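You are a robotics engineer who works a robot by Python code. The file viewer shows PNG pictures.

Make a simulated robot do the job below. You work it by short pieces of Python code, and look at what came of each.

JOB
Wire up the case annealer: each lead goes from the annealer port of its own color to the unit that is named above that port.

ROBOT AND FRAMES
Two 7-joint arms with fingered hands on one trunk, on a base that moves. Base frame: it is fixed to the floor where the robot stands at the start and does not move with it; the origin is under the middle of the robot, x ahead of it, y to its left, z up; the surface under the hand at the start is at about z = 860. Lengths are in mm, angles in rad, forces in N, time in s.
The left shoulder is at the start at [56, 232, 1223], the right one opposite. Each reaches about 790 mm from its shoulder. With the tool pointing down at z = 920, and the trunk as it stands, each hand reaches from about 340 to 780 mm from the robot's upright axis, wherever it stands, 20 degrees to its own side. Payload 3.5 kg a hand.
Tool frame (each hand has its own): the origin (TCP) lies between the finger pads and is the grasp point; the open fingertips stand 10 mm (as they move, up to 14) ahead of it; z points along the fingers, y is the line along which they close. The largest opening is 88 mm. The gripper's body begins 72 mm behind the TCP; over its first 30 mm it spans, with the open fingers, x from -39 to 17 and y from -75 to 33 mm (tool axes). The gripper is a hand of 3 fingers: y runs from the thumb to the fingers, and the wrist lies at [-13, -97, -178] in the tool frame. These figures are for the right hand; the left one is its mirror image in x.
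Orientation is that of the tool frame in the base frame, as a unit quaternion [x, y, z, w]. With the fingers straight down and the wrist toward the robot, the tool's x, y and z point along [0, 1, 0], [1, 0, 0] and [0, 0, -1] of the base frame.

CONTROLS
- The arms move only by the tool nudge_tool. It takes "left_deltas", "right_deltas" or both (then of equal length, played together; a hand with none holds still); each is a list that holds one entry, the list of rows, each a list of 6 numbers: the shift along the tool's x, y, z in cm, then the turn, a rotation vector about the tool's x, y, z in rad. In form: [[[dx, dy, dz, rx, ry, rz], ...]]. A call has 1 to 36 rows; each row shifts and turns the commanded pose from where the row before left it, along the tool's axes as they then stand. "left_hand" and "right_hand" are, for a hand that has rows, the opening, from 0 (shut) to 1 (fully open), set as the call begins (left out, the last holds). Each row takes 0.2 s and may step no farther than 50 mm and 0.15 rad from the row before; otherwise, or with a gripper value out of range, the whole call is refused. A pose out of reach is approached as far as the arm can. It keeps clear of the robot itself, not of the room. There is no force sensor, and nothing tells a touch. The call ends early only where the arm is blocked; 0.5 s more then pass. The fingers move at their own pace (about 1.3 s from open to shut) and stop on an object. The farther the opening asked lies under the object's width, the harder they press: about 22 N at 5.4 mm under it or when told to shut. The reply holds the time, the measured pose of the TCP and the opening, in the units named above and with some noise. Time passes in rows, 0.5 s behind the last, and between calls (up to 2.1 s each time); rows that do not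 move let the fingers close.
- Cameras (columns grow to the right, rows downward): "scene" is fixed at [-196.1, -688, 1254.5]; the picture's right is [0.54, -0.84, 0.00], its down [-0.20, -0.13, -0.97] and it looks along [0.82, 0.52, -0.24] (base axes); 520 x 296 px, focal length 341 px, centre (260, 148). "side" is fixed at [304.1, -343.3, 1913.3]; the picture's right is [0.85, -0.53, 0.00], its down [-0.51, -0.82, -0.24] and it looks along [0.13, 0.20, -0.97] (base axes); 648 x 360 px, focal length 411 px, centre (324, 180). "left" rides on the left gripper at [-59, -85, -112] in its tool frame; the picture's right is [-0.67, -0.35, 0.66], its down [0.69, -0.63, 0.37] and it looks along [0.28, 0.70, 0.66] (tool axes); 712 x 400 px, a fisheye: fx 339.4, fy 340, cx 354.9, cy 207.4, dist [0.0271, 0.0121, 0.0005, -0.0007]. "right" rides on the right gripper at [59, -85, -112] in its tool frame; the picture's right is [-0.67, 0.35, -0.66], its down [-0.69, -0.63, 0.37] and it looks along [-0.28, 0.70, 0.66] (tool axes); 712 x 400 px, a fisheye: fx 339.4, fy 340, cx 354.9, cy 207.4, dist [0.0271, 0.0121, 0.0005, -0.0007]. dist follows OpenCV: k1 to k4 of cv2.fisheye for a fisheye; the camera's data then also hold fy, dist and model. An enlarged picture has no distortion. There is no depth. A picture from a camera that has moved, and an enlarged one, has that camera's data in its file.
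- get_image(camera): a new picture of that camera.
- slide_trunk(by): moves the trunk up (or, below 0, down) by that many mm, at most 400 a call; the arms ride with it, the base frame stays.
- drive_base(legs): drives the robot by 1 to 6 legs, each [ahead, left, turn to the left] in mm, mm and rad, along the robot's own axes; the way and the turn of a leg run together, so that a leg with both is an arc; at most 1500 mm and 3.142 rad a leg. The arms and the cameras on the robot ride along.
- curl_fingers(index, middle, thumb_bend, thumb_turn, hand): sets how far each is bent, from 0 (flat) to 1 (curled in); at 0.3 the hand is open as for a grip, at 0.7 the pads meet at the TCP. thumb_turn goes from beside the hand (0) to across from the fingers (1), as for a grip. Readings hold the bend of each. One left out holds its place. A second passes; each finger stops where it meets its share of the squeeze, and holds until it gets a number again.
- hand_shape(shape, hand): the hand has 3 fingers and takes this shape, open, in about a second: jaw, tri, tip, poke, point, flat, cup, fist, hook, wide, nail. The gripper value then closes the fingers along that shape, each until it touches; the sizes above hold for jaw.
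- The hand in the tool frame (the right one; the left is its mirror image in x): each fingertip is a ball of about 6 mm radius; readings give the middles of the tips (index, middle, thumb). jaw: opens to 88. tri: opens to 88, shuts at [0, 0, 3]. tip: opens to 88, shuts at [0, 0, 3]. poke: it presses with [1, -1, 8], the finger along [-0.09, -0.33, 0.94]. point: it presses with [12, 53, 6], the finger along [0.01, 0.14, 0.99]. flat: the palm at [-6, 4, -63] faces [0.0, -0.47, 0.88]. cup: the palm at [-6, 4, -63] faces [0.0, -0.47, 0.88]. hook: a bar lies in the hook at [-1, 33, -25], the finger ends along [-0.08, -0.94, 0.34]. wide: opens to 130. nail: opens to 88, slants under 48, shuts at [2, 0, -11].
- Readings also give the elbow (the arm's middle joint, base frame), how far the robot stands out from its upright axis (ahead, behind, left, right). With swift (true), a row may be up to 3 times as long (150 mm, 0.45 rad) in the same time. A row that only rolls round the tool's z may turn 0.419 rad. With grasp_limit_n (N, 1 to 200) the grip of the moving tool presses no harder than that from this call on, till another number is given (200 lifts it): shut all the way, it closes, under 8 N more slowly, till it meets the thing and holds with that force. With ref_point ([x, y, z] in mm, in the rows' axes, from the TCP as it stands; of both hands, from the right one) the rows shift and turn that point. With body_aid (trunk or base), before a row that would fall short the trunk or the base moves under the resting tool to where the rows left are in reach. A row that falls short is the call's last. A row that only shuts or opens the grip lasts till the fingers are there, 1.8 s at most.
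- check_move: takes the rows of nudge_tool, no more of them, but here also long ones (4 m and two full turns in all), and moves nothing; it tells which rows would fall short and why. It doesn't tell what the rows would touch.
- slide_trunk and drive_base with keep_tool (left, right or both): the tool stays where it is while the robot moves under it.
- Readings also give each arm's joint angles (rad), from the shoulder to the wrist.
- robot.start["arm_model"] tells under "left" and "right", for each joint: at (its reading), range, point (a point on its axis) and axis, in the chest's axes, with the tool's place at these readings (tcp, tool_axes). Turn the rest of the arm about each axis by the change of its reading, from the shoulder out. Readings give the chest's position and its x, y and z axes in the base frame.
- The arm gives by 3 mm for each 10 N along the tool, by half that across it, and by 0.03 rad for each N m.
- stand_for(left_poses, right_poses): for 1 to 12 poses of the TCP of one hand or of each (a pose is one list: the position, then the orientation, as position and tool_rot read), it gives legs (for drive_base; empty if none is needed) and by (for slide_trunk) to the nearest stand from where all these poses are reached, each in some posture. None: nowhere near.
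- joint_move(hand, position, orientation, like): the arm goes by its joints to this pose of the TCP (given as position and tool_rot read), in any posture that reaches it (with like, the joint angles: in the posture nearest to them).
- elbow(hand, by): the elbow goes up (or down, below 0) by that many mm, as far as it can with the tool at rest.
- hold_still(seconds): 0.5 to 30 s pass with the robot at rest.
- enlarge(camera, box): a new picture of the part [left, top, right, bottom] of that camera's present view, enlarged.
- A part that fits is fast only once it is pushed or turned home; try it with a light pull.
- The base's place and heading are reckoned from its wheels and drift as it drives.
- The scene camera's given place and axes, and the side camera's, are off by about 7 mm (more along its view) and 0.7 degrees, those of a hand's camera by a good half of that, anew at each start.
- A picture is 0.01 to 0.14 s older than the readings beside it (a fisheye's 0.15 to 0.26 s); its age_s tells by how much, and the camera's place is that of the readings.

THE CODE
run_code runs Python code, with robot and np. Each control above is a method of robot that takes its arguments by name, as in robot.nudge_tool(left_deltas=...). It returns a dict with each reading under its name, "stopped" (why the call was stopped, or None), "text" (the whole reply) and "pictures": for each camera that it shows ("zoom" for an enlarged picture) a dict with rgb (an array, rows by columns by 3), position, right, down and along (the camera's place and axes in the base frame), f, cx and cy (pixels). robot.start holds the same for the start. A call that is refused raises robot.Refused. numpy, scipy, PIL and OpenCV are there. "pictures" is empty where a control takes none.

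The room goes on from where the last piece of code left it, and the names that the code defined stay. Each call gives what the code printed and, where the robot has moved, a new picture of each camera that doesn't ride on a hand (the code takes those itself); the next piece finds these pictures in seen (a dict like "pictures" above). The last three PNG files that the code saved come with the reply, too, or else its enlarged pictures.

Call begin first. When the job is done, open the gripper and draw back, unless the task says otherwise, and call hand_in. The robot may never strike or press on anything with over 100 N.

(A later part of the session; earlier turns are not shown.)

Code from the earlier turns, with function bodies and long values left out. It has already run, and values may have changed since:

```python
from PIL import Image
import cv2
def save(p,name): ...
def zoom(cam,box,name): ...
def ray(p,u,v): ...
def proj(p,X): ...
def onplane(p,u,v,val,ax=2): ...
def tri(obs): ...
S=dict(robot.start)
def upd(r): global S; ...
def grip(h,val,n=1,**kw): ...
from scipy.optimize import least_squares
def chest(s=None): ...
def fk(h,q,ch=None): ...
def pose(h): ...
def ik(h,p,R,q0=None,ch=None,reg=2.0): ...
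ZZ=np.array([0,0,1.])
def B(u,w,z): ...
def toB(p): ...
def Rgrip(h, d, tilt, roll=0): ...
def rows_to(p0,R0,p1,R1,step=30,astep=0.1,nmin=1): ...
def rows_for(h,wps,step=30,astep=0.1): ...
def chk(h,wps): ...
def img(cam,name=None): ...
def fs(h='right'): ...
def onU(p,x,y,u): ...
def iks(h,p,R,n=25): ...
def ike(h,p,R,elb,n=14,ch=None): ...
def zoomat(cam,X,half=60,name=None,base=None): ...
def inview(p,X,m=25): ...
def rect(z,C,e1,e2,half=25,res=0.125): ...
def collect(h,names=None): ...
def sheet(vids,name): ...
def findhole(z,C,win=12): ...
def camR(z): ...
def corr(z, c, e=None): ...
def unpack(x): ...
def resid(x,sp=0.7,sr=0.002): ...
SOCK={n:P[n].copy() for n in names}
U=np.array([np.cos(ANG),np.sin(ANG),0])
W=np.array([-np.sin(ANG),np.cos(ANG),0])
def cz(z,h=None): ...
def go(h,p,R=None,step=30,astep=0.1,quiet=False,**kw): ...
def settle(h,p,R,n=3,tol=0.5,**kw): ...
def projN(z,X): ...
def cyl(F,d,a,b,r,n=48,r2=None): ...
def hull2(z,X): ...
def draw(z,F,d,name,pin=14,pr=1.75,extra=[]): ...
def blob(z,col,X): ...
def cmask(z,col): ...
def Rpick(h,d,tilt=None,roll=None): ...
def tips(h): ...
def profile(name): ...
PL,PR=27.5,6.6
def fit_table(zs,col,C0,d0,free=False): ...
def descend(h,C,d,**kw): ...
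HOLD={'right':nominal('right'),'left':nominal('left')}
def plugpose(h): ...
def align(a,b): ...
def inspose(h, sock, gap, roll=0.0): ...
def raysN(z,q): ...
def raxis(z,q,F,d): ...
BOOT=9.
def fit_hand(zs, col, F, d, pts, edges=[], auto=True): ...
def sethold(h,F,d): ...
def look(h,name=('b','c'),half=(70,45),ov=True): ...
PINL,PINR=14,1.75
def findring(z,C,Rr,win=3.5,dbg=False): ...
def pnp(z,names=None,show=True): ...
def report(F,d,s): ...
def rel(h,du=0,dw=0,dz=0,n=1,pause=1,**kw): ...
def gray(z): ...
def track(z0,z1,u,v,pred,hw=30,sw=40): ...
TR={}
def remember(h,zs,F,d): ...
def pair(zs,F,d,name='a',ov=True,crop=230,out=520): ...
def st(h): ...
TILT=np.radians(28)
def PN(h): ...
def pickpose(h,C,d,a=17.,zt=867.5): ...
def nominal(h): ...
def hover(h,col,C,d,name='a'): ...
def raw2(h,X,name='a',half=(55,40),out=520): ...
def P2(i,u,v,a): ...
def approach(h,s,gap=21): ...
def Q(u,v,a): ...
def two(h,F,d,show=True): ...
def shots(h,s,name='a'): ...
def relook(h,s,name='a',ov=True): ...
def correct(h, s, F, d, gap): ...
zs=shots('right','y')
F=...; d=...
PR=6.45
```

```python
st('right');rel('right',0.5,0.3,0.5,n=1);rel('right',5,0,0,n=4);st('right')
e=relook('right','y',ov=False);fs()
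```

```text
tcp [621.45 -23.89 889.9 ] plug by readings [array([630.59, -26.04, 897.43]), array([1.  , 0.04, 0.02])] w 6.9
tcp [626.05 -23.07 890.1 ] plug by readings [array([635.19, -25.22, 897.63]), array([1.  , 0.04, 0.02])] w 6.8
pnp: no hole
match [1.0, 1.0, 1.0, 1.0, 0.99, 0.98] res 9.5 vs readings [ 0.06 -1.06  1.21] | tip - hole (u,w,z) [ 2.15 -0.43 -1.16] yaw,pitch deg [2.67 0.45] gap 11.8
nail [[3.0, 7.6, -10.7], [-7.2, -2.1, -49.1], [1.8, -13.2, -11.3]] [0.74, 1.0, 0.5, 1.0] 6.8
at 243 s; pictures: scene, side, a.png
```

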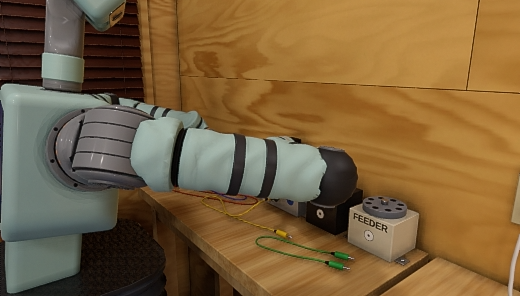

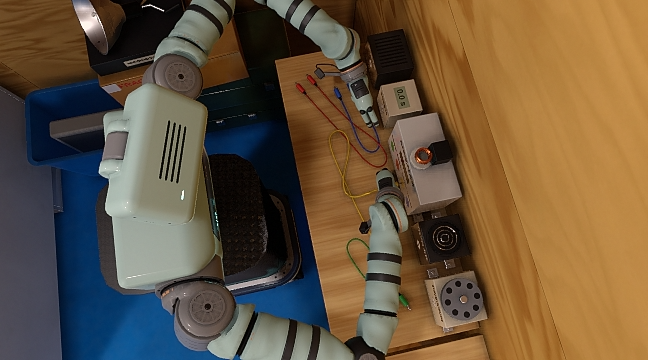

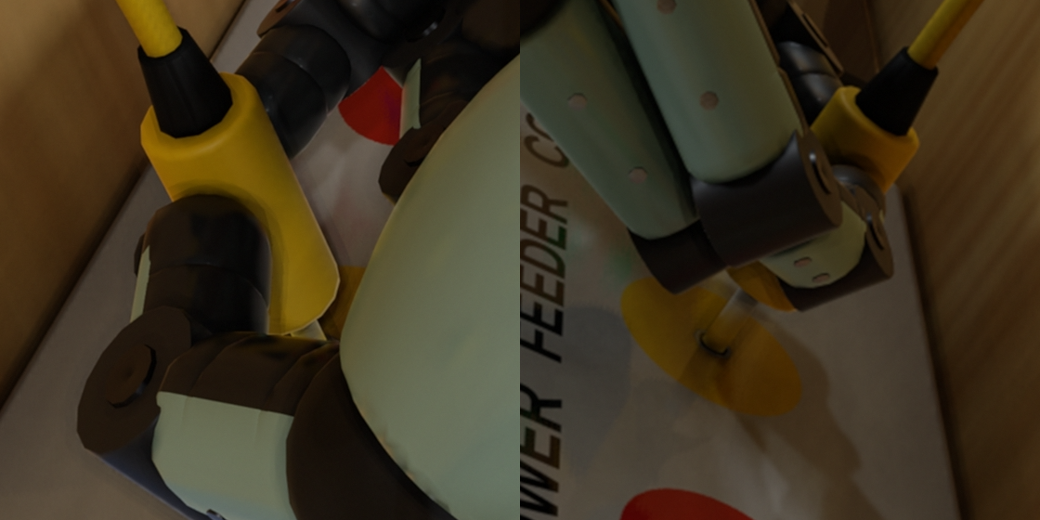

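```python
rel('right',3,0,0.3,n=3);st('right');rel('right',3,0,0,n=3);st('right')
e=relook('right','y',ov=False);fs()
```

```text
tcp [629.87 -23.06 890.6 ] plug by readings [array([639.02, -25.21, 898.13]), array([1.  , 0.04, 0.02])] w 6.5
tcp [630.98 -22.87 890.9 ] plug by readings [array([640.12, -25.02, 898.43]), array([1.  , 0.04, 0.02])] w 6.8
pnp: no hole
match [0.98, 0.99, 1.0, 0.96, 0.99, 0.97] res 5.7 vs readings [0.   0.13 0.34] | tip - hole (u,w,z) [ 6.96  1.02 -1.38] yaw,pitch deg [ 2.16 -0.58] gap 7.0
nail [[3.0, 7.6, -10.7], [-7.2, -2.1, -49.1], [2.9, -12.2, -11.8]] [0.75, 1.0, 0.5, 1.0] 6.8
at 246 s; pictures: scene, side, a.png
```

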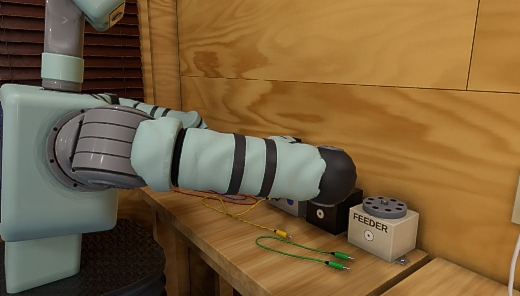

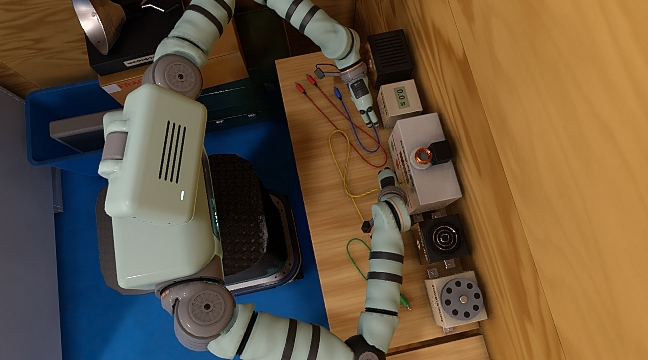

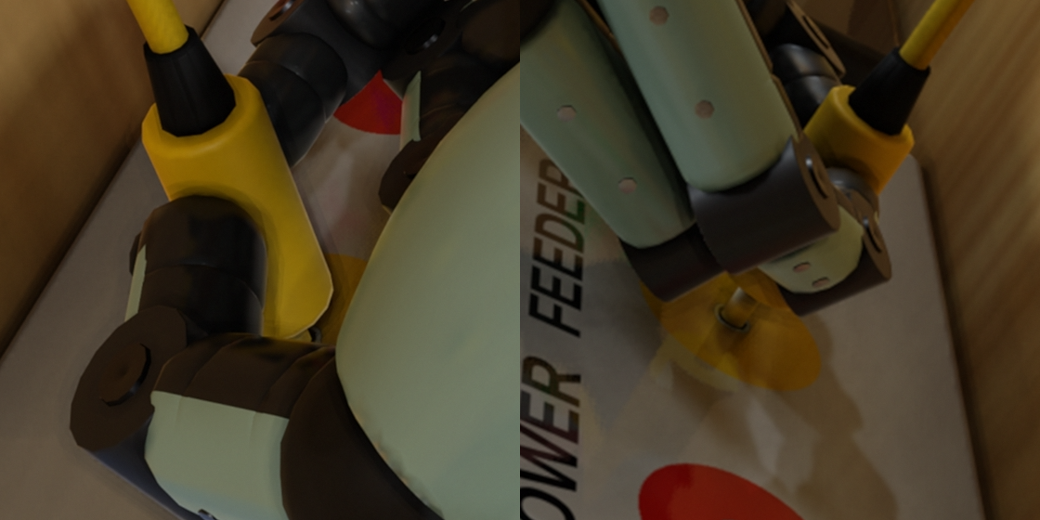

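```python
for i in range(4): rel('right',2,0,0,n=2);st('right')
e=relook('right','y',ov=False);fs()
```

```text
tcp [633.68 -22.1  891.4 ] plug by readings [array([642.82, -24.25, 898.93]), array([1.  , 0.04, 0.02])] w 6.8
tcp [634.33 -20.69 891.3 ] plug by readings [array([643.48, -22.85, 898.82]), array([1.  , 0.04, 0.02])] w 7.2
tcp [635.12 -21.68 892.1 ] plug by readings [array([644.27, -23.84, 899.62]), array([1.  , 0.04, 0.02])] w 7.2
tcp [635.74 -22.52 891.9 ] plug by readings [array([644.89, -24.68, 899.42]), array([1.  , 0.04, 0.02])] w 7.2
pnp: no hole
match [0.91, 0.98, 0.99, 0.84, 0.98, 0.89] res 17.2 vs readings [-2.01  1.52  0.98] | tip - hole (u,w,z) [9.76 2.   0.05] yaw,pitch deg [-0.49 -0.99] gap 4.2
nail [[2.6, 6.6, -11.3], [-7.2, -2.1, -49.1], [4.0, -11.4, -11.6]] [0.75, 1.0, 0.5, 1.0] 7.6
at 250 s; pictures: scene, side, a.png
```

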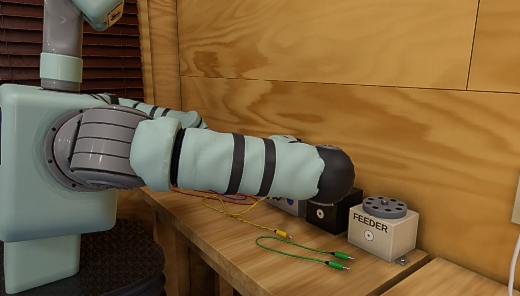

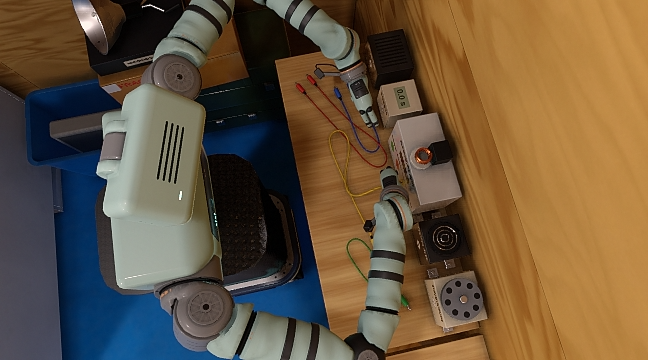

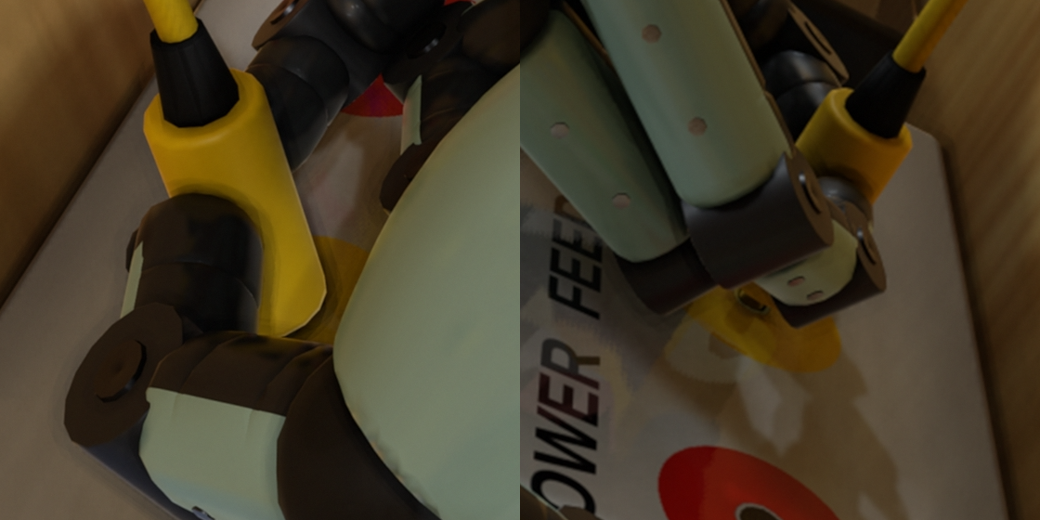

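```python
rel('right',-3,0,0,n=2);st('right');fs()
go('left',B(605,185,990),Rgrip('left',U,np.radians(-15),np.radians(-10)));upd(robot.hold_still(seconds=0.5))
zl=cz(zoomat('left',SOCK['y']-10*U+15*ZZ,45,'b'));print(toB(zl['position']))
zoomat('side',SOCK['y']-10*U,54,'a');
```

```text
tcp [635.59 -22.68 891.8 ] plug by readings [array([644.73, -24.85, 899.33]), array([1.  , 0.04, 0.02])] w 7.6
nail [[2.6, 6.6, -11.3], [-7.2, -2.1, -49.1], [4.0, -11.4, -11.6]] [0.75, 1.0, 0.5, 1.0] 7.6
left at [602.46 183.52 988.6 ] err [-2.54 -1.48 -1.4 ] rot [-0.55  0.14  0.01] w 26.4 elb [ 403.  436. 1134.] q [ 1.36  1.12 -1.08  1.4   2.87 -1.62 -0.54]
[ 570.3   291.27 1097.54]
at 253 s; pictures: scene, side, b.png, a.png
```

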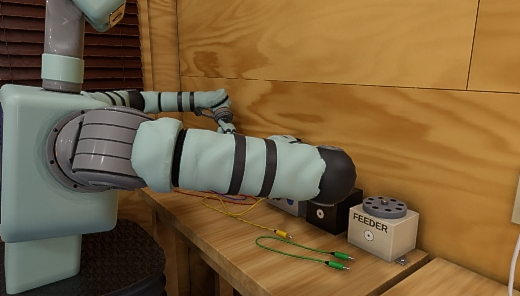

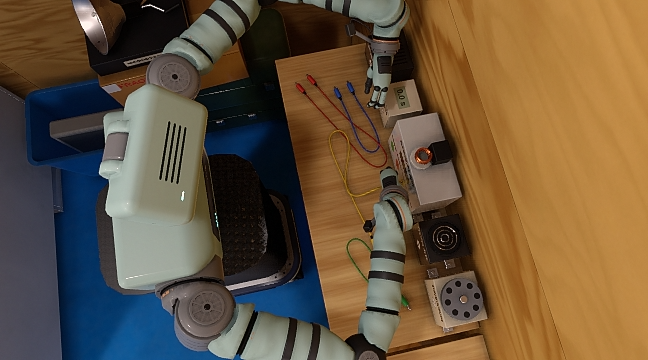

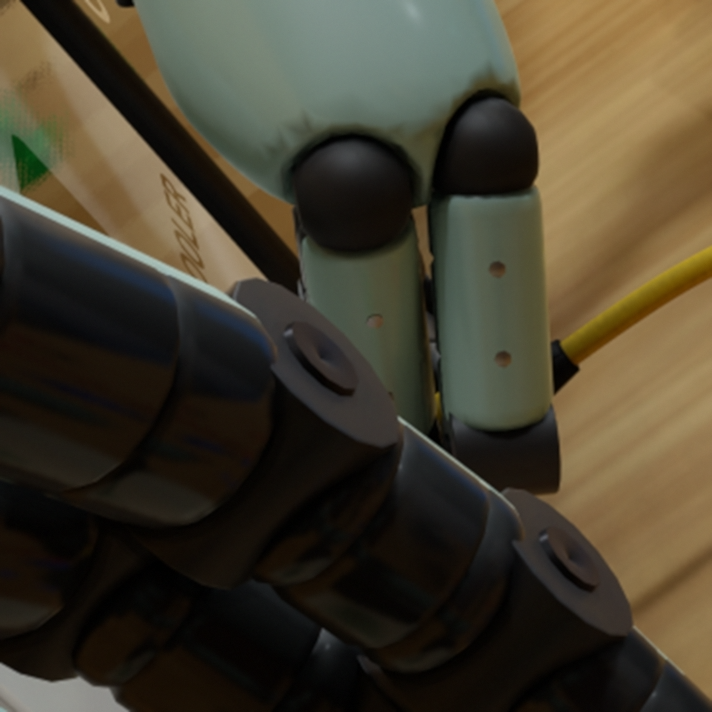

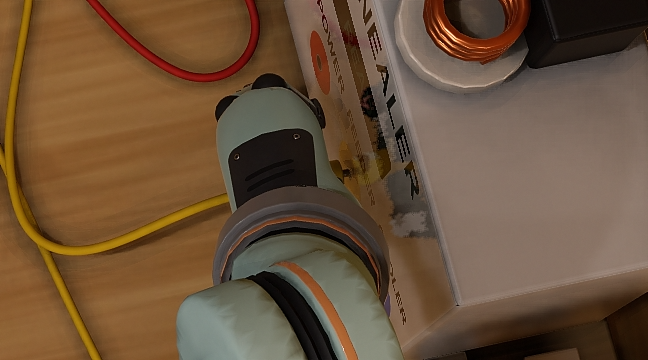

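```python
go('left',B(668,190,1000),Rgrip('left',U+0.35*W,np.radians(-12),np.radians(-10)));upd(robot.hold_still(seconds=0.5))
zl=cz(zoomat('left',SOCK['y']-10*U+10*ZZ,45,'b'));print(toB(zl['position']))
```

```text
left at [ 667.43  190.99 1000.7 ] err [-0.57  0.99  0.7 ] rot [ 0.24 -0.01 -0.1 ] w 26.4 elb [ 407.  430. 1125.] q [ 1.32  1.08 -0.94  1.31  2.6  -1.45 -0.37]
[ 593.12  278.98 1109.65]
at 255 s; pictures: scene, side, b.png
```

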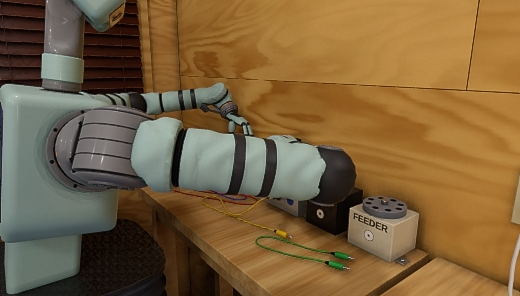

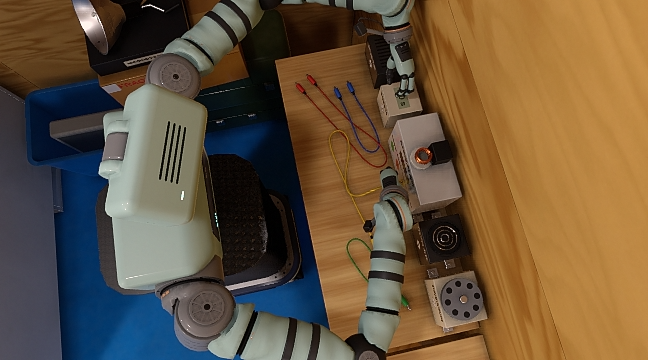

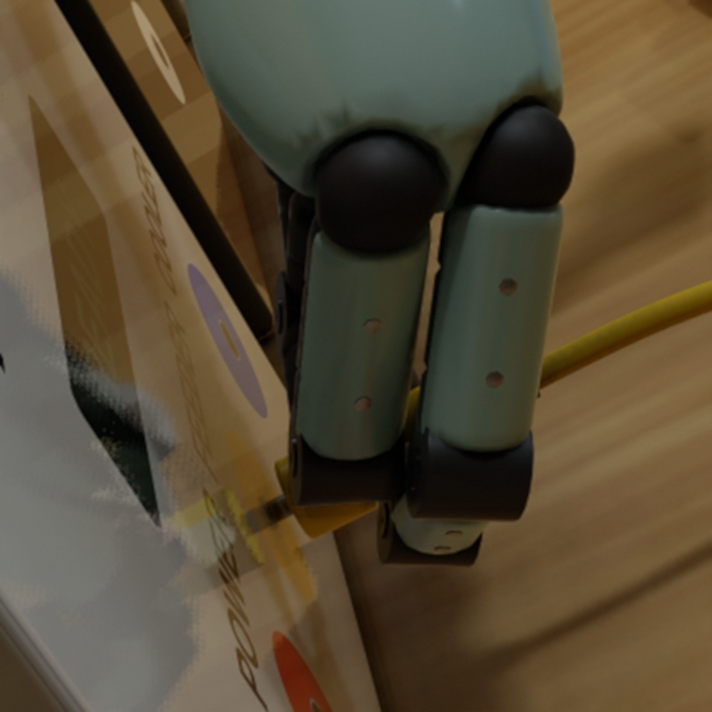

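```python
def path(h,steps,**kw):
    R=pose(h)[1];rows=[[float(x) for x in R.T@B(*s_)/10]+[0,0,0] for s_ in steps]
    return upd(robot.nudge_tool(**{h+'_deltas':[rows]},**kw))
def gapview(o,s):
    upd(robot.hold_still(seconds=0.5))
    z=cz(zoomat(o,SOCK[s]-10*U,30));c=np.clip(proj(z,SOCK[s]-6*U),150,562).astype(int)
    return np.asarray(z['rgb']).astype(np.uint8)[c[1]-150:c[1]+150,c[0]-150:c[0]+150]
G=[gapview('left','y')]
path('right',[(0,0,-.8),(0,0,-.8),(0,0,0)]);st('right');G.append(gapview('left','y'))
path('right',[(1,0,0),(1,0,0),(0,1,0),(0,0,0),(0,-1,-1),(0,0,0),(0,-1,1),(0,0,0),(0,1,1),(0,0,0),(0,0,-1),(0,0,0)]);st('right');G.append(gapview('left','y'))
Image.fromarray(np.hstack(G)).save('a.png');fs()
```

```text
tcp [634.85 -24.76 891.3 ] plug by readings [array([643.99, -26.93, 898.83]), array([1.  , 0.04, 0.02])] w 7.2
tcp [637.04 -23.75 891.2 ] plug by readings [array([646.18, -25.92, 898.73]), array([1.  , 0.04, 0.02])] w 7.2
nail [[2.6, 6.6, -11.3], [-7.2, -2.1, -49.1], [3.0, -12.8, -11.5]] [0.75, 1.0, 0.5, 1.0] 7.2
at 260 s; pictures: scene, side, a.png
```

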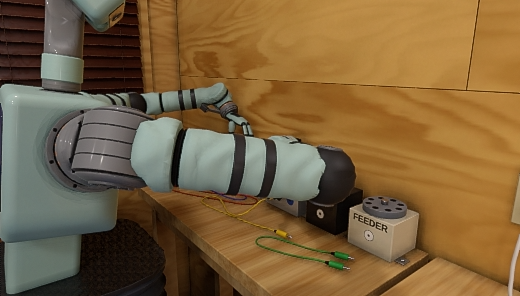

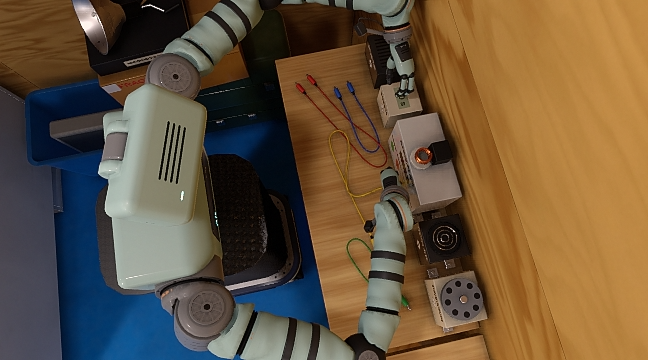

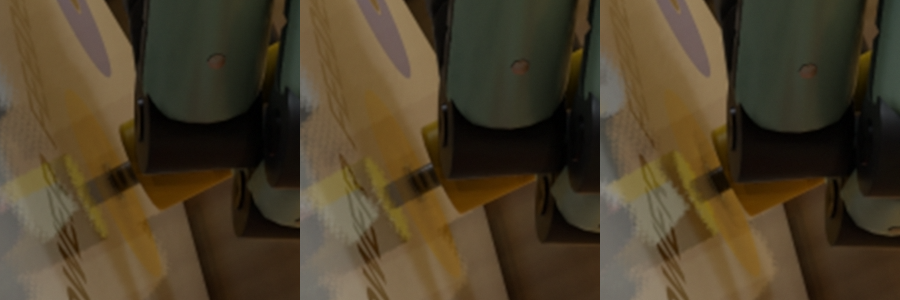

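```python
def wiggle(h,du,a=1.0):
    return path(h,[(du/2,0,0),(du/2,0,0),(0,a,0),(0,0,0),(0,-a,-a),(0,0,0),(0,-a,a),(0,0,0),(0,a,a),(0,0,0),(0,0,-a),(0,0,0)])
G=[]
for i in range(3):
    wiggle('right',1.5);st('right');G.append(gapview('left','y'))
Image.fromarray(np.hstack(G)).save('a.png');fs()
```

```text
tcp [637.56 -23.14 891.2 ] plug by readings [array([646.7 , -25.3 , 898.73]), array([1.  , 0.04, 0.02])] w 5.9
tcp [638.95 -22.85 891.7 ] plug by readings [array([648.08, -25.01, 899.23]), array([1.  , 0.04, 0.02])] w 5.9
tcp [639.61 -21.75 890.6 ] plug by readings [array([648.75, -23.92, 898.13]), array([1.  , 0.04, 0.02])] w 6.3
nail [[2.8, 6.2, -10.1], [-7.2, -2.1, -49.1], [2.5, -12.5, -12.5]] [0.75, 1.0, 0.5, 1.0] 6.9
at 269 s; pictures: scene, side, a.png
```

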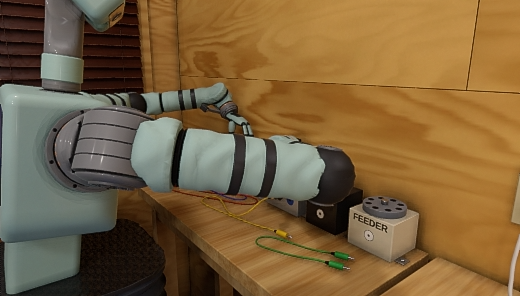

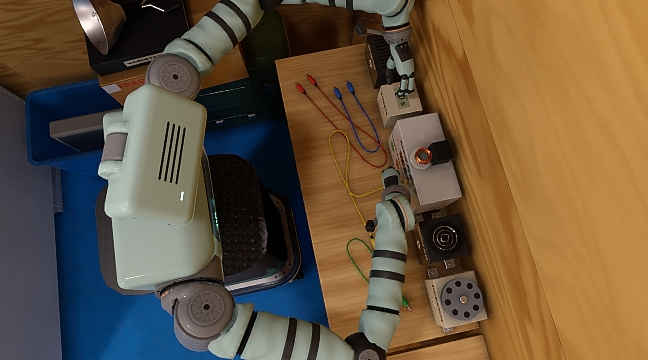

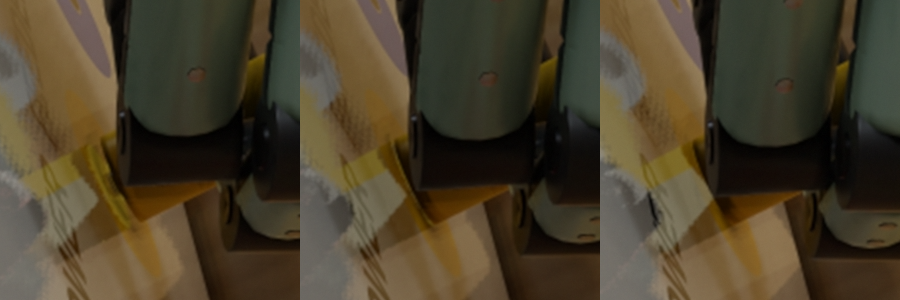

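```python
G=[]
rel('right',-4.5,0,0,n=3);st('right');G.append(gapview('left','y'))
grip('right',0.0,n=3,grasp_limit_n=3);fs()
rel('right',-2.5,0,0,n=3);st('right');G.append(gapview('left','y'))
grip('right',0.28,n=3,grasp_limit_n=20);fs();st('right')
rel('right',-18,0,32,n=3);G.append(gapview('left','y'))
Image.fromarray(np.hstack(G)).save('a.png')
zs=raw2('right',SOCK['y']-15*U,'b',half=(60,40))
```

```text
tcp [640.34 -22.87 890.6 ] plug by readings [array([649.48, -25.04, 898.13]), array([1.  , 0.04, 0.02])] w 6.9
nail [[2.8, 6.2, -10.1], [-7.2, -2.1, -49.1], [2.1, -14.0, -11.0]] [0.75, 1.0, 0.5, 1.0] 7.7
tcp [638.12 -23.79 891.9 ] plug by readings [array([647.25, -25.94, 899.43]), array([1.  , 0.04, 0.02])] w 8.1
nail [[1.6, 18.0, -10.3], [-6.7, -2.7, -40.0], [1.1, -19.9, -11.5]] [0.7, 0.93, 0.5, 1.0] 24.4
tcp [637.73 -23.61 891.6 ] plug by readings [array([646.87, -25.76, 899.13]), array([1.  , 0.04, 0.02])] w 24.4
at 276 s; pictures: scene, side, a.png, b.png
```

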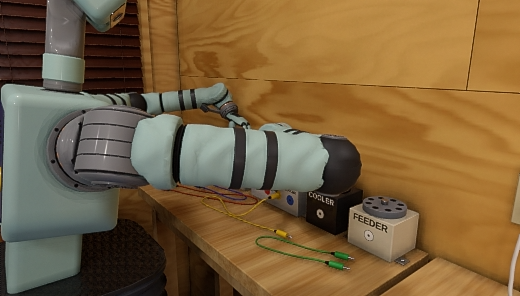

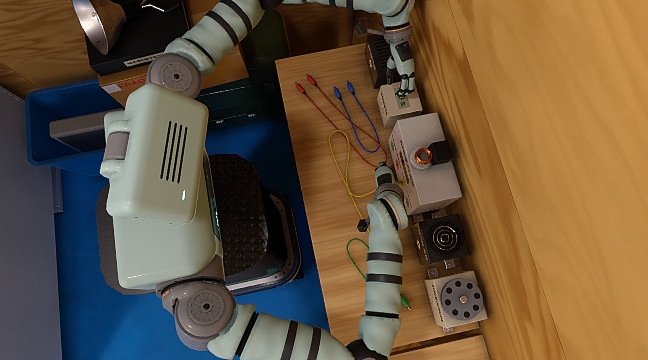

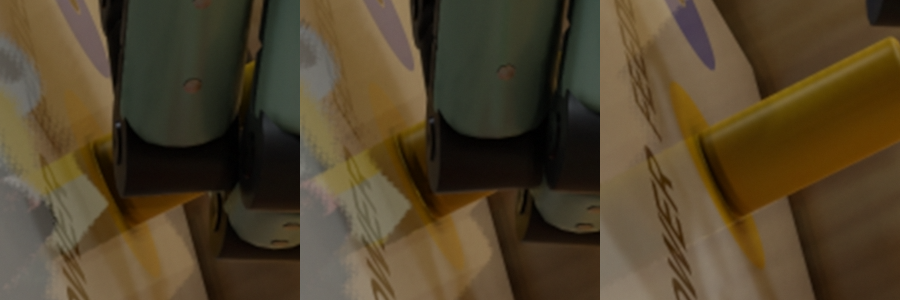

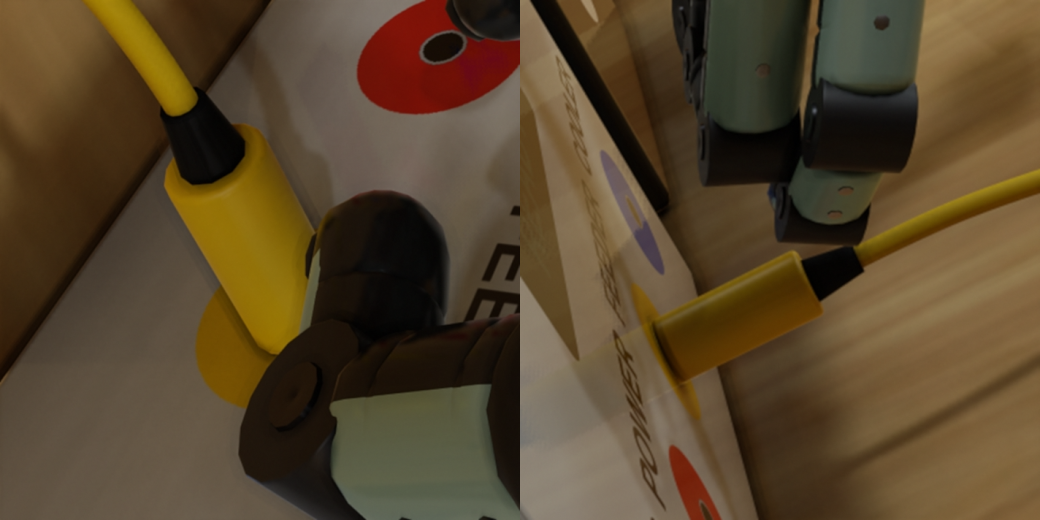

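```python
go('right',B(560,-90,950),Rgrip('right',U-0.6*W,TILT))
go('left',B(570,200,1010),Rgrip('left',U+0.4*W,np.radians(10),np.radians(-10)))
r=upd(robot.slide_trunk(by=110,keep_tool='both'));print(S['chest position'],S['chest axes'],S['trunk travel left (down, up)']);st('right')
for nm,h,q,dd_ in [('Y2','right',B(548,-160,867),-W+.19*U),('park','right',B(452,-270,867),-W+.19*U),('G','right',B(545,-335,867),-W+.4*U),('B','left',B(545,270,867),W),('R','left',B(455,310,867),W),('insT','right',B(630,184,900),U),('insC','left',B(630,-185,900),U),('insP','left',B(630,319,900),U)]:
    p,R=pickpose(h,q,dd_/np.linalg.norm(dd_),zt=q[2]);q_,e=ik(h,p,R);print(nm,q_,round(e,1),toB(fk(h,q_)[2][3]))
```

```text
right at [561.4  -90.76 950.2 ] err [ 1.4  -0.76  0.2 ] rot [-0.08  0.03 -0.13] w 24.4 elb [ 413. -423. 1127.] q [ 1.38  1.04 -1.2   2.32  1.15 -1.44  0.93]
left at [ 570.72  200.28 1010.8 ] err [0.72 0.28 0.8 ] rot [ 0.02 -0.31  0.34] w 26.4 elb [ 299.  510. 1165.] q [ 1.11  1.53 -0.83  2.12  2.03 -0.87 -0.18]
[82.3, -29.0, 1245.5] [[0.9376, -0.3439, -0.0512], [0.3443, 0.9388, -0.0006], [0.0483, -0.0171, 0.9987]] [-324.0, 130.0]
tcp [561.7  -91.29 949.9 ] plug by readings [array([567.95, -98.13, 957.59]), array([ 0.85, -0.52,  0.04])] w 24.4
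Y2 [ 0.76  0.66 -1.2   1.85  0.7  -1.88  1.57] 0.0 [ 336.15 -374.54 1067.77]
park [ 0.52  1.07 -1.23  2.23  0.54 -1.78  1.64] 0.0 [ 252.06 -478.74 1107.77]
G [ 0.71  1.23 -1.29  1.95  0.45 -1.1   1.24] 0.0 [ 269.75 -496.05 1166.75]
B [ 0.39  0.69 -0.73  1.89  0.54 -1.84  1.29] 0.1 [ 250.63  410.11 1023.71]
R [ 0.03  0.75 -0.55  2.18  0.41 -1.81  1.18] 0.1 [ 146.05  435.07 1012.15]
insT [ 1.23 -0.05 -1.23  0.77  1.27 -0.65 -0.51] 0.2 [ 398.38 -137.34 1127.78]
insC [ 1.26 -0.05 -1.29  0.75  1.31 -0.62 -0.5 ] 0.1 [ 400.77  136.08 1133.31]
insP [ 0.62  1.02 -0.71  1.32  2.12 -0.99 -1.5 ] 0.1 [ 287.66  470.34 1120.8 ]
at 281 s; pictures: scene, side
```

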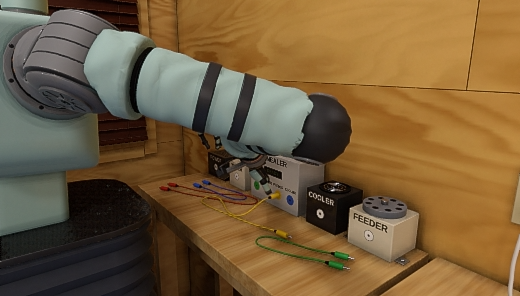

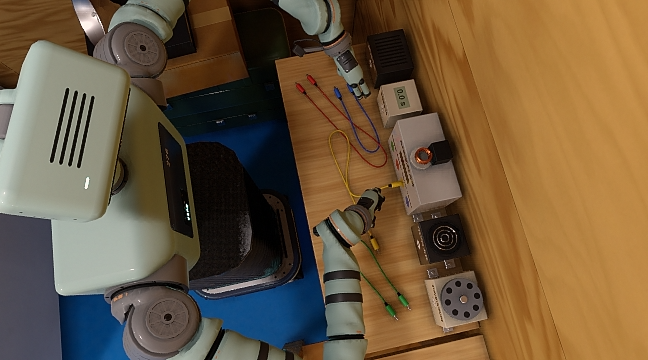

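```python
def unit(v): return np.array(v,float)/np.linalg.norm(v)
def pick(h,C,d,lift=32,**kw):
    p,R=pickpose(h,C,d,**kw)
    go(h,p+16*ZZ,R,quiet=True);go(h,p+10*ZZ,R,quiet=True,step=4)
    go(h,p+4*ZZ,R,step=3,quiet=True)
    e=toB(p-pose(h)[0]);rel(h,e[0]*.7,e[1]*.7,e[2]-.5,n=2);e=toB(p-pose(h)[0])
    if e[2]<-0.3 or np.abs(e[:2]).max()>1.5: rel(h,e[0]*.6,e[1]*.6,min(e[2]-.5,0))
    print('at pick, err',toB(pose(h)[0]-p),'tips z',tips(h)[[0,2],2],'elb',toB(np.array(S[h+'_elbow'])))
    grip(h,0.0,n=1,grasp_limit_n=5);grip(h,0.0,n=3);fs(h)
    rel(h,0,0,lift,n=int(np.ceil(lift/8)));fs(h);HOLD[h]=nominal(h)
    upd(robot.hold_still(seconds=0.5))
def ownview(h,name='b',size=480):
    F,d=plugpose(h);z=cz(zoomat(h,F-7*d,80));Image.fromarray(cv2.resize(draw(z,F,d,None,pin=PINL,pr=PINR),(size,size),interpolation=cv2.INTER_AREA)).save(name+'.png');return z
C,d=hover('right','y',B(548,-160,867),unit(-W+.19*U))
pick('right',C,d);ownview('right');
```

```text
right at [ 555.8  -148.78  903.2 ] err [-0.81  1.36 -0.09] rot [-0.45  0.11  0.08] w 24.4 elb [ 361. -369. 1097.] q [ 0.87  0.66 -1.21  1.91  0.88 -2.02  1.66]
plug y [ 548.8  -159.15  867.2 ] dir [ 0.2  -0.98  0.  ] L,r 27.5 6.48 rms 0.08
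at pick, err [-0.89 -0.47  0.51] tips z [867.06 868.68] elb [ 347.87 -376.85 1088.9 ]
nail [[2.7, 5.4, -10.1], [-7.5, -2.6, -47.2], [-0.3, -15.9, -11.2]] [0.75, 0.99, 0.5, 1.0] 6.6
nail [[3.0, 5.5, -9.1], [-6.4, -2.8, -44.8], [2.1, -16.4, -11.3]] [0.75, 0.98, 0.5, 1.0] 5.5
at 292 s; pictures: scene, side, a.png, b.png
```

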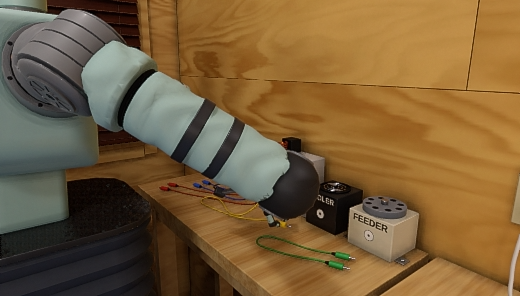

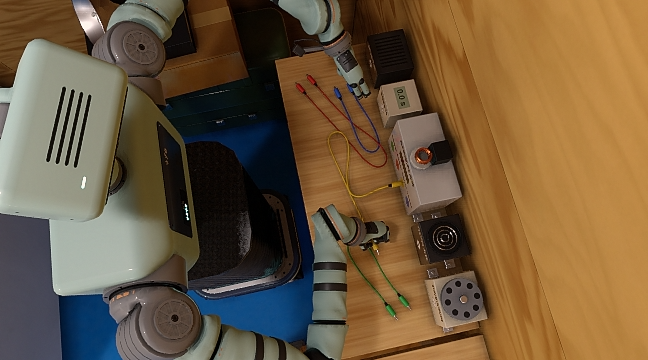

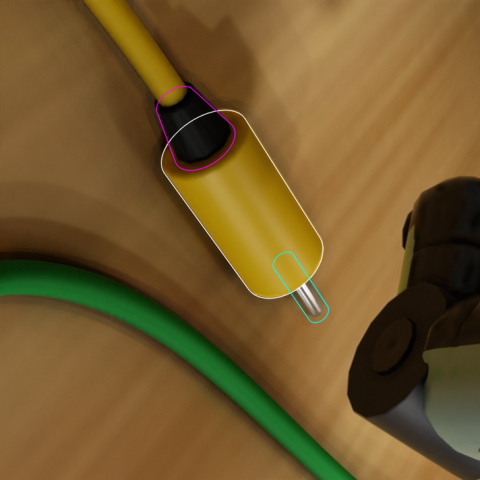

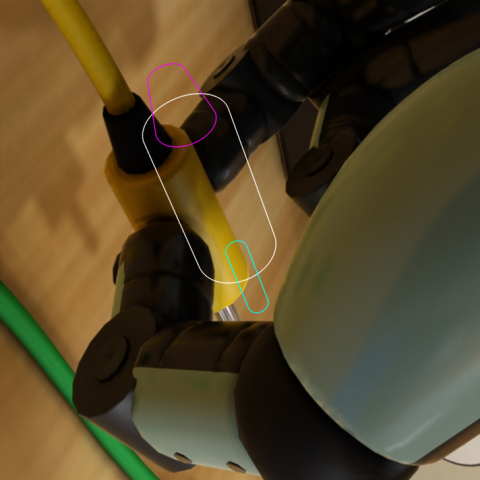

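```python
Cp=B(452,-262,867);dp=unit(-W+.1*U);p,R=pickpose('right',Cp,dp)
go('right',(p+pose('right')[0])/2*[1,1,0]+[0,0,895],R,step=15);go('right',p+30*ZZ,R,step=15)
go('right',p+3*ZZ,R,step=6);fs()
grip('right',0.28,n=3,grasp_limit_n=20);rel('right',0,0,50,n=4)
go('right',B(520,-330,1000),Rgrip('right',U-0.8*W,np.radians(15)));upd(robot.hold_still(seconds=0.5))
zoom('side',[270,60,470,340],'a');
```

```text
right at [ 502.39 -215.47  893.5 ] err [ 1.83 -1.16 -1.5 ] rot [0.36 0.15 0.12] w 5.5 elb [ 316. -428. 1100.] q [ 0.73  0.86 -1.21  2.13  0.86 -2.08  1.79]
right at [ 452.3  -265.84  889.3 ] err [-0.39  0.03  1.01] rot [ 0.04 -0.31  0.3 ] w 5.5 elb [ 271. -473. 1117.] q [ 0.61  1.05 -1.24  2.3   0.74 -2.01  1.81]
right at [ 451.99 -266.16  862.1 ] err [-0.7  -0.3   0.81] rot [-0.07 -0.27 -0.47] w 5.5 elb [ 272. -472. 1108.] q [ 0.6   1.02 -1.29  2.23  0.66 -1.95  1.82]
nail [[3.0, 5.5, -9.1], [-6.4, -2.8, -44.8], [2.1, -16.4, -11.3]] [0.75, 0.98, 0.5, 1.0] 5.5
right at [ 517.86 -330.19  998.2 ] err [-2.14 -0.19 -1.8 ] rot [ 0.34 -0.09 -0.11] w 25.3 elb [ 212. -528. 1299.] q [ 0.97  1.68 -1.31  2.13  1.44 -0.51 -0.  ]
a 1.29 times; it has an f, cx and cy of its own (360, 648, 3)
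at 301 s; pictures: scene, side, a.png
```

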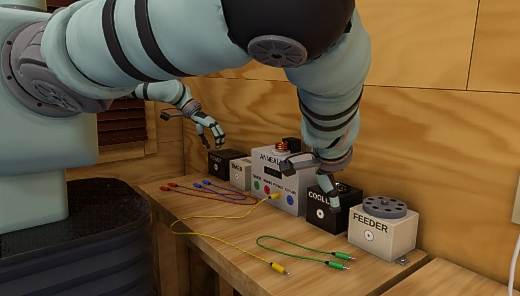

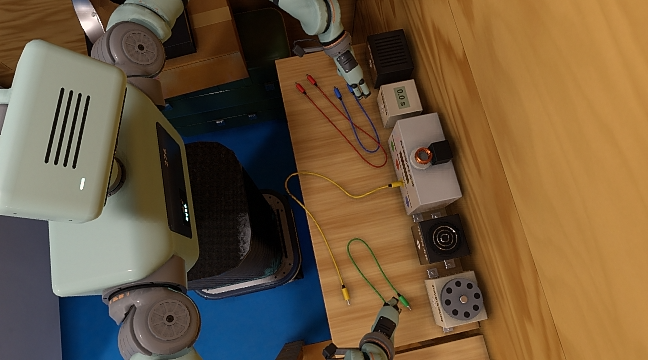

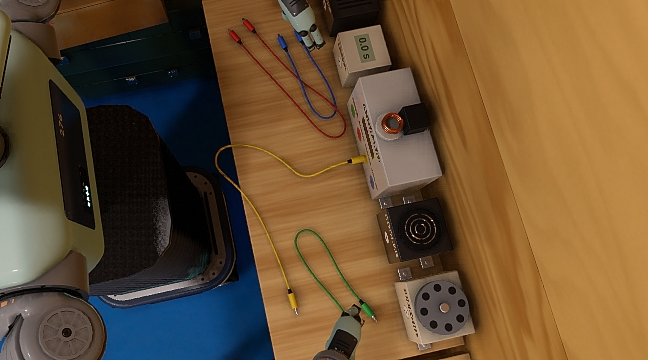

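```python
upd(robot.hand_shape(shape='nail',hand='left'));grip('left',0.28,n=2);fs('left')
go('left',B(550,250,960),Rgrip('left',W+0.2*U,TILT));upd(robot.hold_still(seconds=0.5))
pl=cz(img('left','b'),'left')
z=cz(zoomat('left',B(560,265,867),75,'a'))
```

```text
nail [[-2.1, 18.9, -11.4], [7.1, -3.6, -39.1], [-1.7, -18.9, -11.8]] [0.7, 0.93, 0.5, 1.0] 25.2
left at [551.58 250.24 959.6 ] err [ 1.58  0.24 -0.4 ] rot [ 0.07 -0.31  0.02] w 25.2 elb [ 315.  455. 1145.] q [ 0.78  1.01 -1.02  2.15  0.95 -1.89  1.48]
at 308 s; pictures: scene, side, b.png, a.png
```

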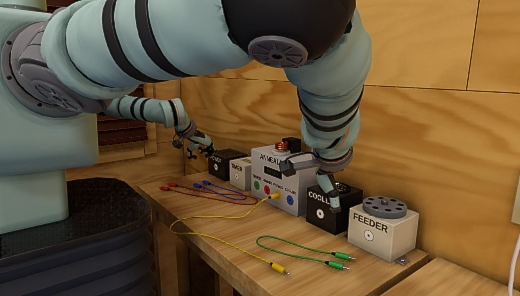

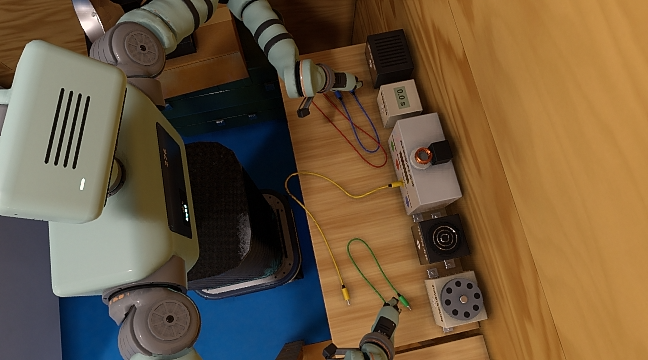

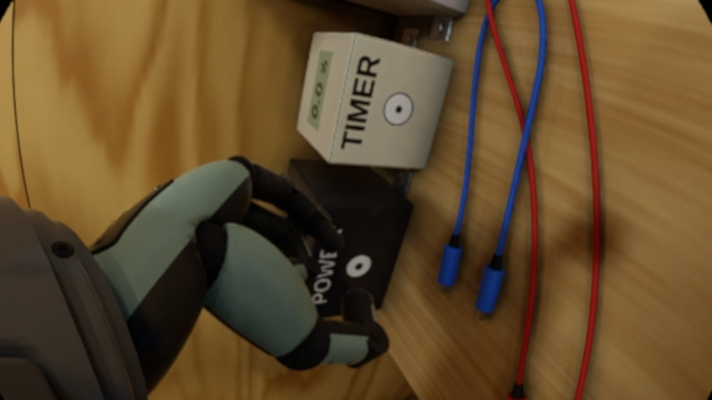

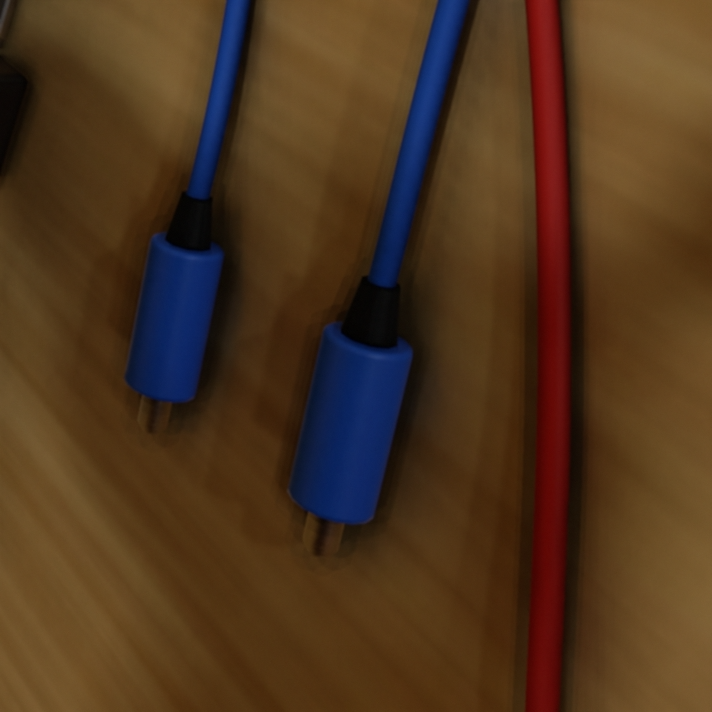

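```python
PINL,PINR=9.5,2.75
C1,d1=fit_table([z],'b',onplane(z,352,430,867),unit(W-.15*U));C2,d2=fit_table([z],'b',onplane(z,175,320,867),unit(W-.15*U))
print('pin',(onplane(z,322,552,867.2)-C1)@d1-PL/2,'red',[toB(onplane(z,*q,862.5)-C1) for q in[(553,350),(550,450),(546,550)]])
im=draw(z,C1+d1*PL/2,d1,None,pin=PINL,pr=PINR);Image.fromarray(im[200:600,150:600]).save('a.png')
```

```text
plug b [544.42 266.1  867.2 ] dir [-0.23  0.97  0.  ] L,r 27.5 6.06 rms 0.08
plug b [583.03 274.61 867.2 ] dir [-0.22  0.98  0.  ] L,r 27.5 6.12 rms 0.07
pin 8.500848168238903 red [array([-18.81, -27.64,  -4.7 ]), array([-24.67, -15.36,  -4.7 ]), array([-30.46,  -2.92,  -4.7 ])]
at 308 s; pictures: a.png
```

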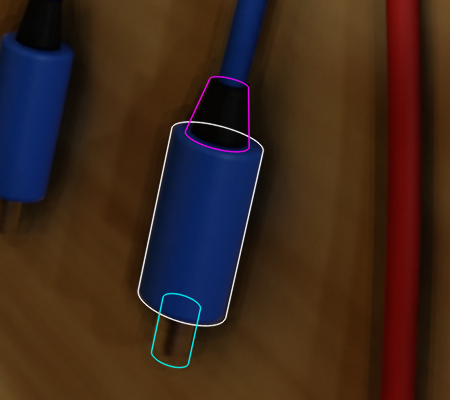

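```python
PINL,PINR,PR=9.,2.75,6.1
C,d=hover('left','b',C1,d1)
pick('left',C,d,zt=867.0);ownview('left');
```

```text
left at [555.17 261.13 900.4 ] err [-1.15  0.5  -2.89] rot [ 0.06  0.81 -0.19] w 25.2 elb [ 327.  412. 1090.] q [ 0.73  0.79 -1.01  1.87  1.03 -2.21  1.88]
plug b [544.59 264.89 867.2 ] dir [-0.21  0.98  0.  ] L,r 27.5 6.03 rms 0.08
at pick, err [ 0.55  1.17 -0.19] tips z [866.51 867.1 ] elb [ 317.4   416.47 1082.3 ]
nail [[-2.9, 9.0, -10.9], [7.1, -2.7, -44.1], [-2.2, -13.1, -11.4]] [0.74, 0.98, 0.5, 1.0] 8.7
nail [[-3.5, 8.8, -10.0], [7.1, -2.7, -44.1], [-2.2, -13.1, -11.4]] [0.74, 0.97, 0.5, 1.0] 7.1
at 317 s; pictures: scene, side, a.png, b.png
```

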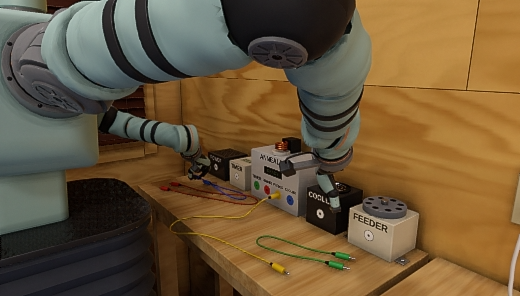

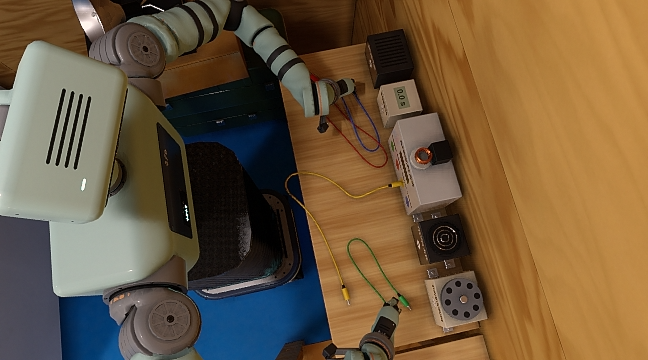

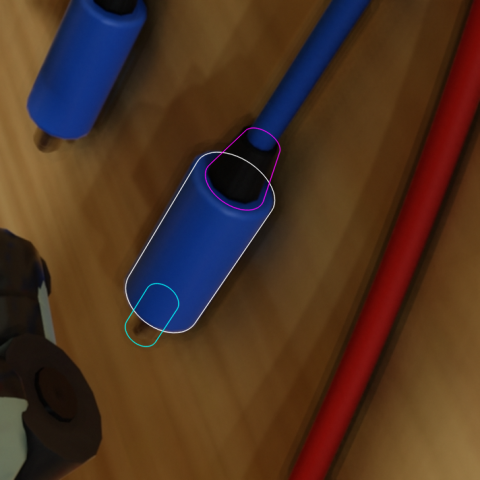

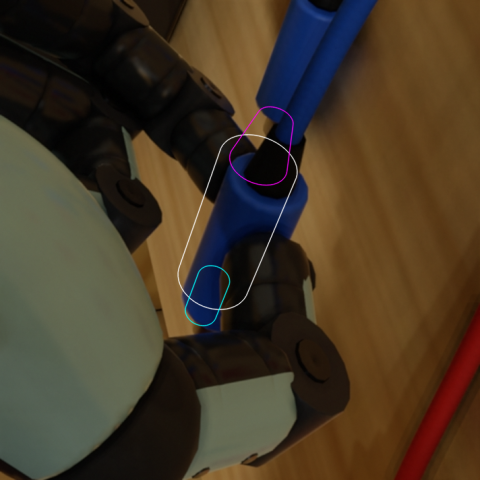

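```python
grip('left',0.0,n=2,grasp_limit_n=12)
go('right',B(560,-370,960),Rgrip('right',U-0.2*W,np.radians(15),np.radians(15)));print(toB(pose('right')[1][:,2]))
go('left',B(535,170,925),Rgrip('left',W+0.7*U,TILT),step=20)
go('left',B(530,20,935),Rgrip('left',U+0.2*W,TILT),step=20)
go('left',B(530,-120,935),Rgrip('left',U,TILT),step=15);fs('left');upd(robot.hold_still(seconds=0.5))
zoom('side',[270,60,430,220],'a');ownview('left');
```

```text
right at [ 563.89 -370.69  961.6 ] err [ 3.89 -0.69  1.6 ] rot [-0.2  -0.07  0.04] w 25.3 elb [ 232. -525. 1210.] q [ 0.6   1.4  -0.88  1.48  2.79 -0.98 -1.57]
[ 0.3   0.19 -0.93]
left at [534.87 168.07 925.5 ] err [-0.13 -1.93  0.5 ] rot [-0.13 -0.12 -0.16] w 7.8 elb [ 332.  440. 1138.] q [ 0.85  0.95 -1.24  2.17  0.71 -1.57  1.22]
left at [529.92  21.75 933.4 ] err [-0.08  1.75 -1.6 ] rot [-0.04 -0.49 -0.11] w 6.5 elb [ 392.  377. 1162.] q [ 1.11  0.77 -1.42  2.02  0.74 -0.97  0.53]
left at [ 531.61 -122.36  934.9 ] err [ 1.61 -2.36 -0.1 ] rot [-0.09  0.28  0.18] w 6.7 elb [ 429.  254. 1168.] q [ 1.28  0.38 -1.48  1.67  0.89 -0.88  0.38]
nail [[-2.9, 7.7, -10.3], [6.5, -2.1, -49.0], [-2.6, -12.4, -11.7]] [0.74, 1.0, 0.5, 1.0] 6.7
a 2.25 times; it has an f, cx and cy of its own (360, 648, 3)
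at 328 s; pictures: scene, side, a.png, b.png
```

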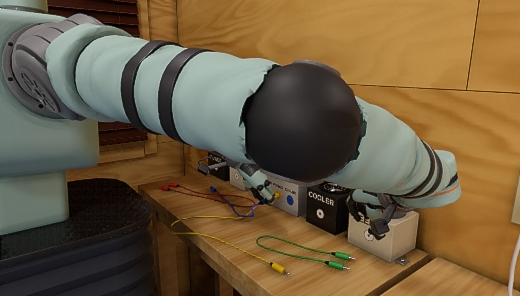

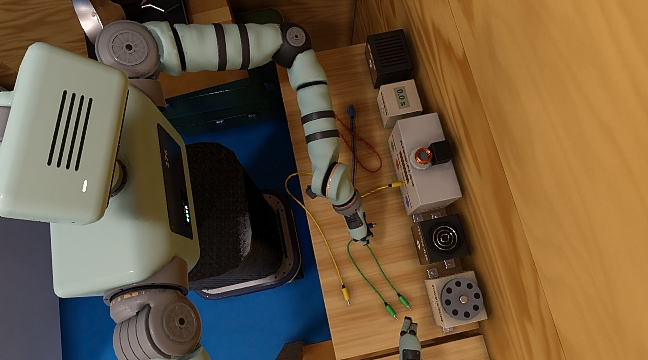

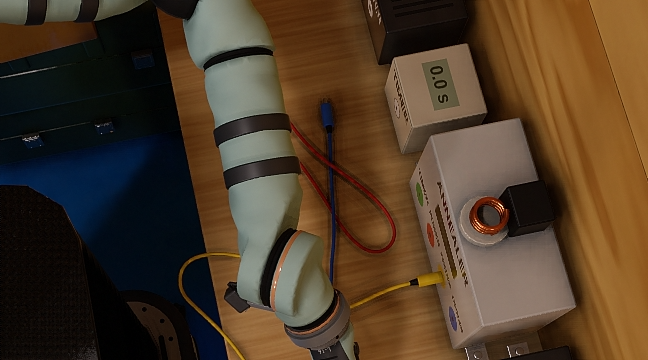

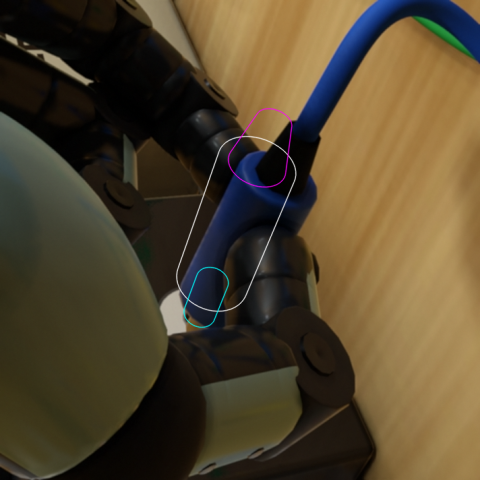

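```python
go('right',B(560,-450,1000),Rgrip('right',U-0.2*W,np.radians(15),np.radians(15)))
R=Rgrip('left',U-0.15*W,TILT);print(chk('left',[(B(510,-250,945),R)]))
go('left',B(520,-190,940),R,step=10);upd(robot.hold_still(seconds=0.5))
za=cz(zoomat('right',B(545,110,867),50,'a'))
go('left',B(510,-245,945),R,step=10);upd(robot.hold_still(seconds=0.5));fs('left')
zb=cz(zoomat('right',B(545,80,867),50,'b'));zoom('side',[270,60,430,220],'c');
```

```text
right at [ 559.57 -450.91  998.9 ] err [-0.43 -0.91 -1.1 ] rot [-0.2  -0.07  0.04] w 25.3 elb [ 220. -521. 1195.] q [ 0.44  1.36 -0.49  1.26  2.78 -1.4  -1.4 ]
every row is in reach
left fingertips at the last pose, as now bent (base frame): [[382.0, -411.0, 953.0], [379.0, -397.0, 992.0], [392.0, -393.0, 955.0]]
left at [ 516.41 -186.74  941.1 ] err [-3.59  3.26  1.1 ] rot [ 0.19  0.17 -0.07] w 7.3 elb [ 429.  195. 1183.] q [ 1.38  0.21 -1.51  1.48  1.03 -0.75  0.17]
left at [ 512.3  -247.08  945.4 ] err [ 2.3  -2.08  0.4 ] rot [ 0.02 -0.07 -0.22] w 7.3 elb [ 417.  138. 1182.] q [ 1.43  0.02 -1.5   1.27  1.09 -0.74  0.14]
nail [[-2.9, 7.7, -10.3], [6.5, -2.1, -49.0], [-2.2, -12.9, -11.3]] [0.74, 1.0, 0.5, 1.0] 7.3
c 2.25 times; it has an f, cx and cy of its own (360, 648, 3)
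at 336 s; pictures: scene, side, a.png, b.png, c.png
```

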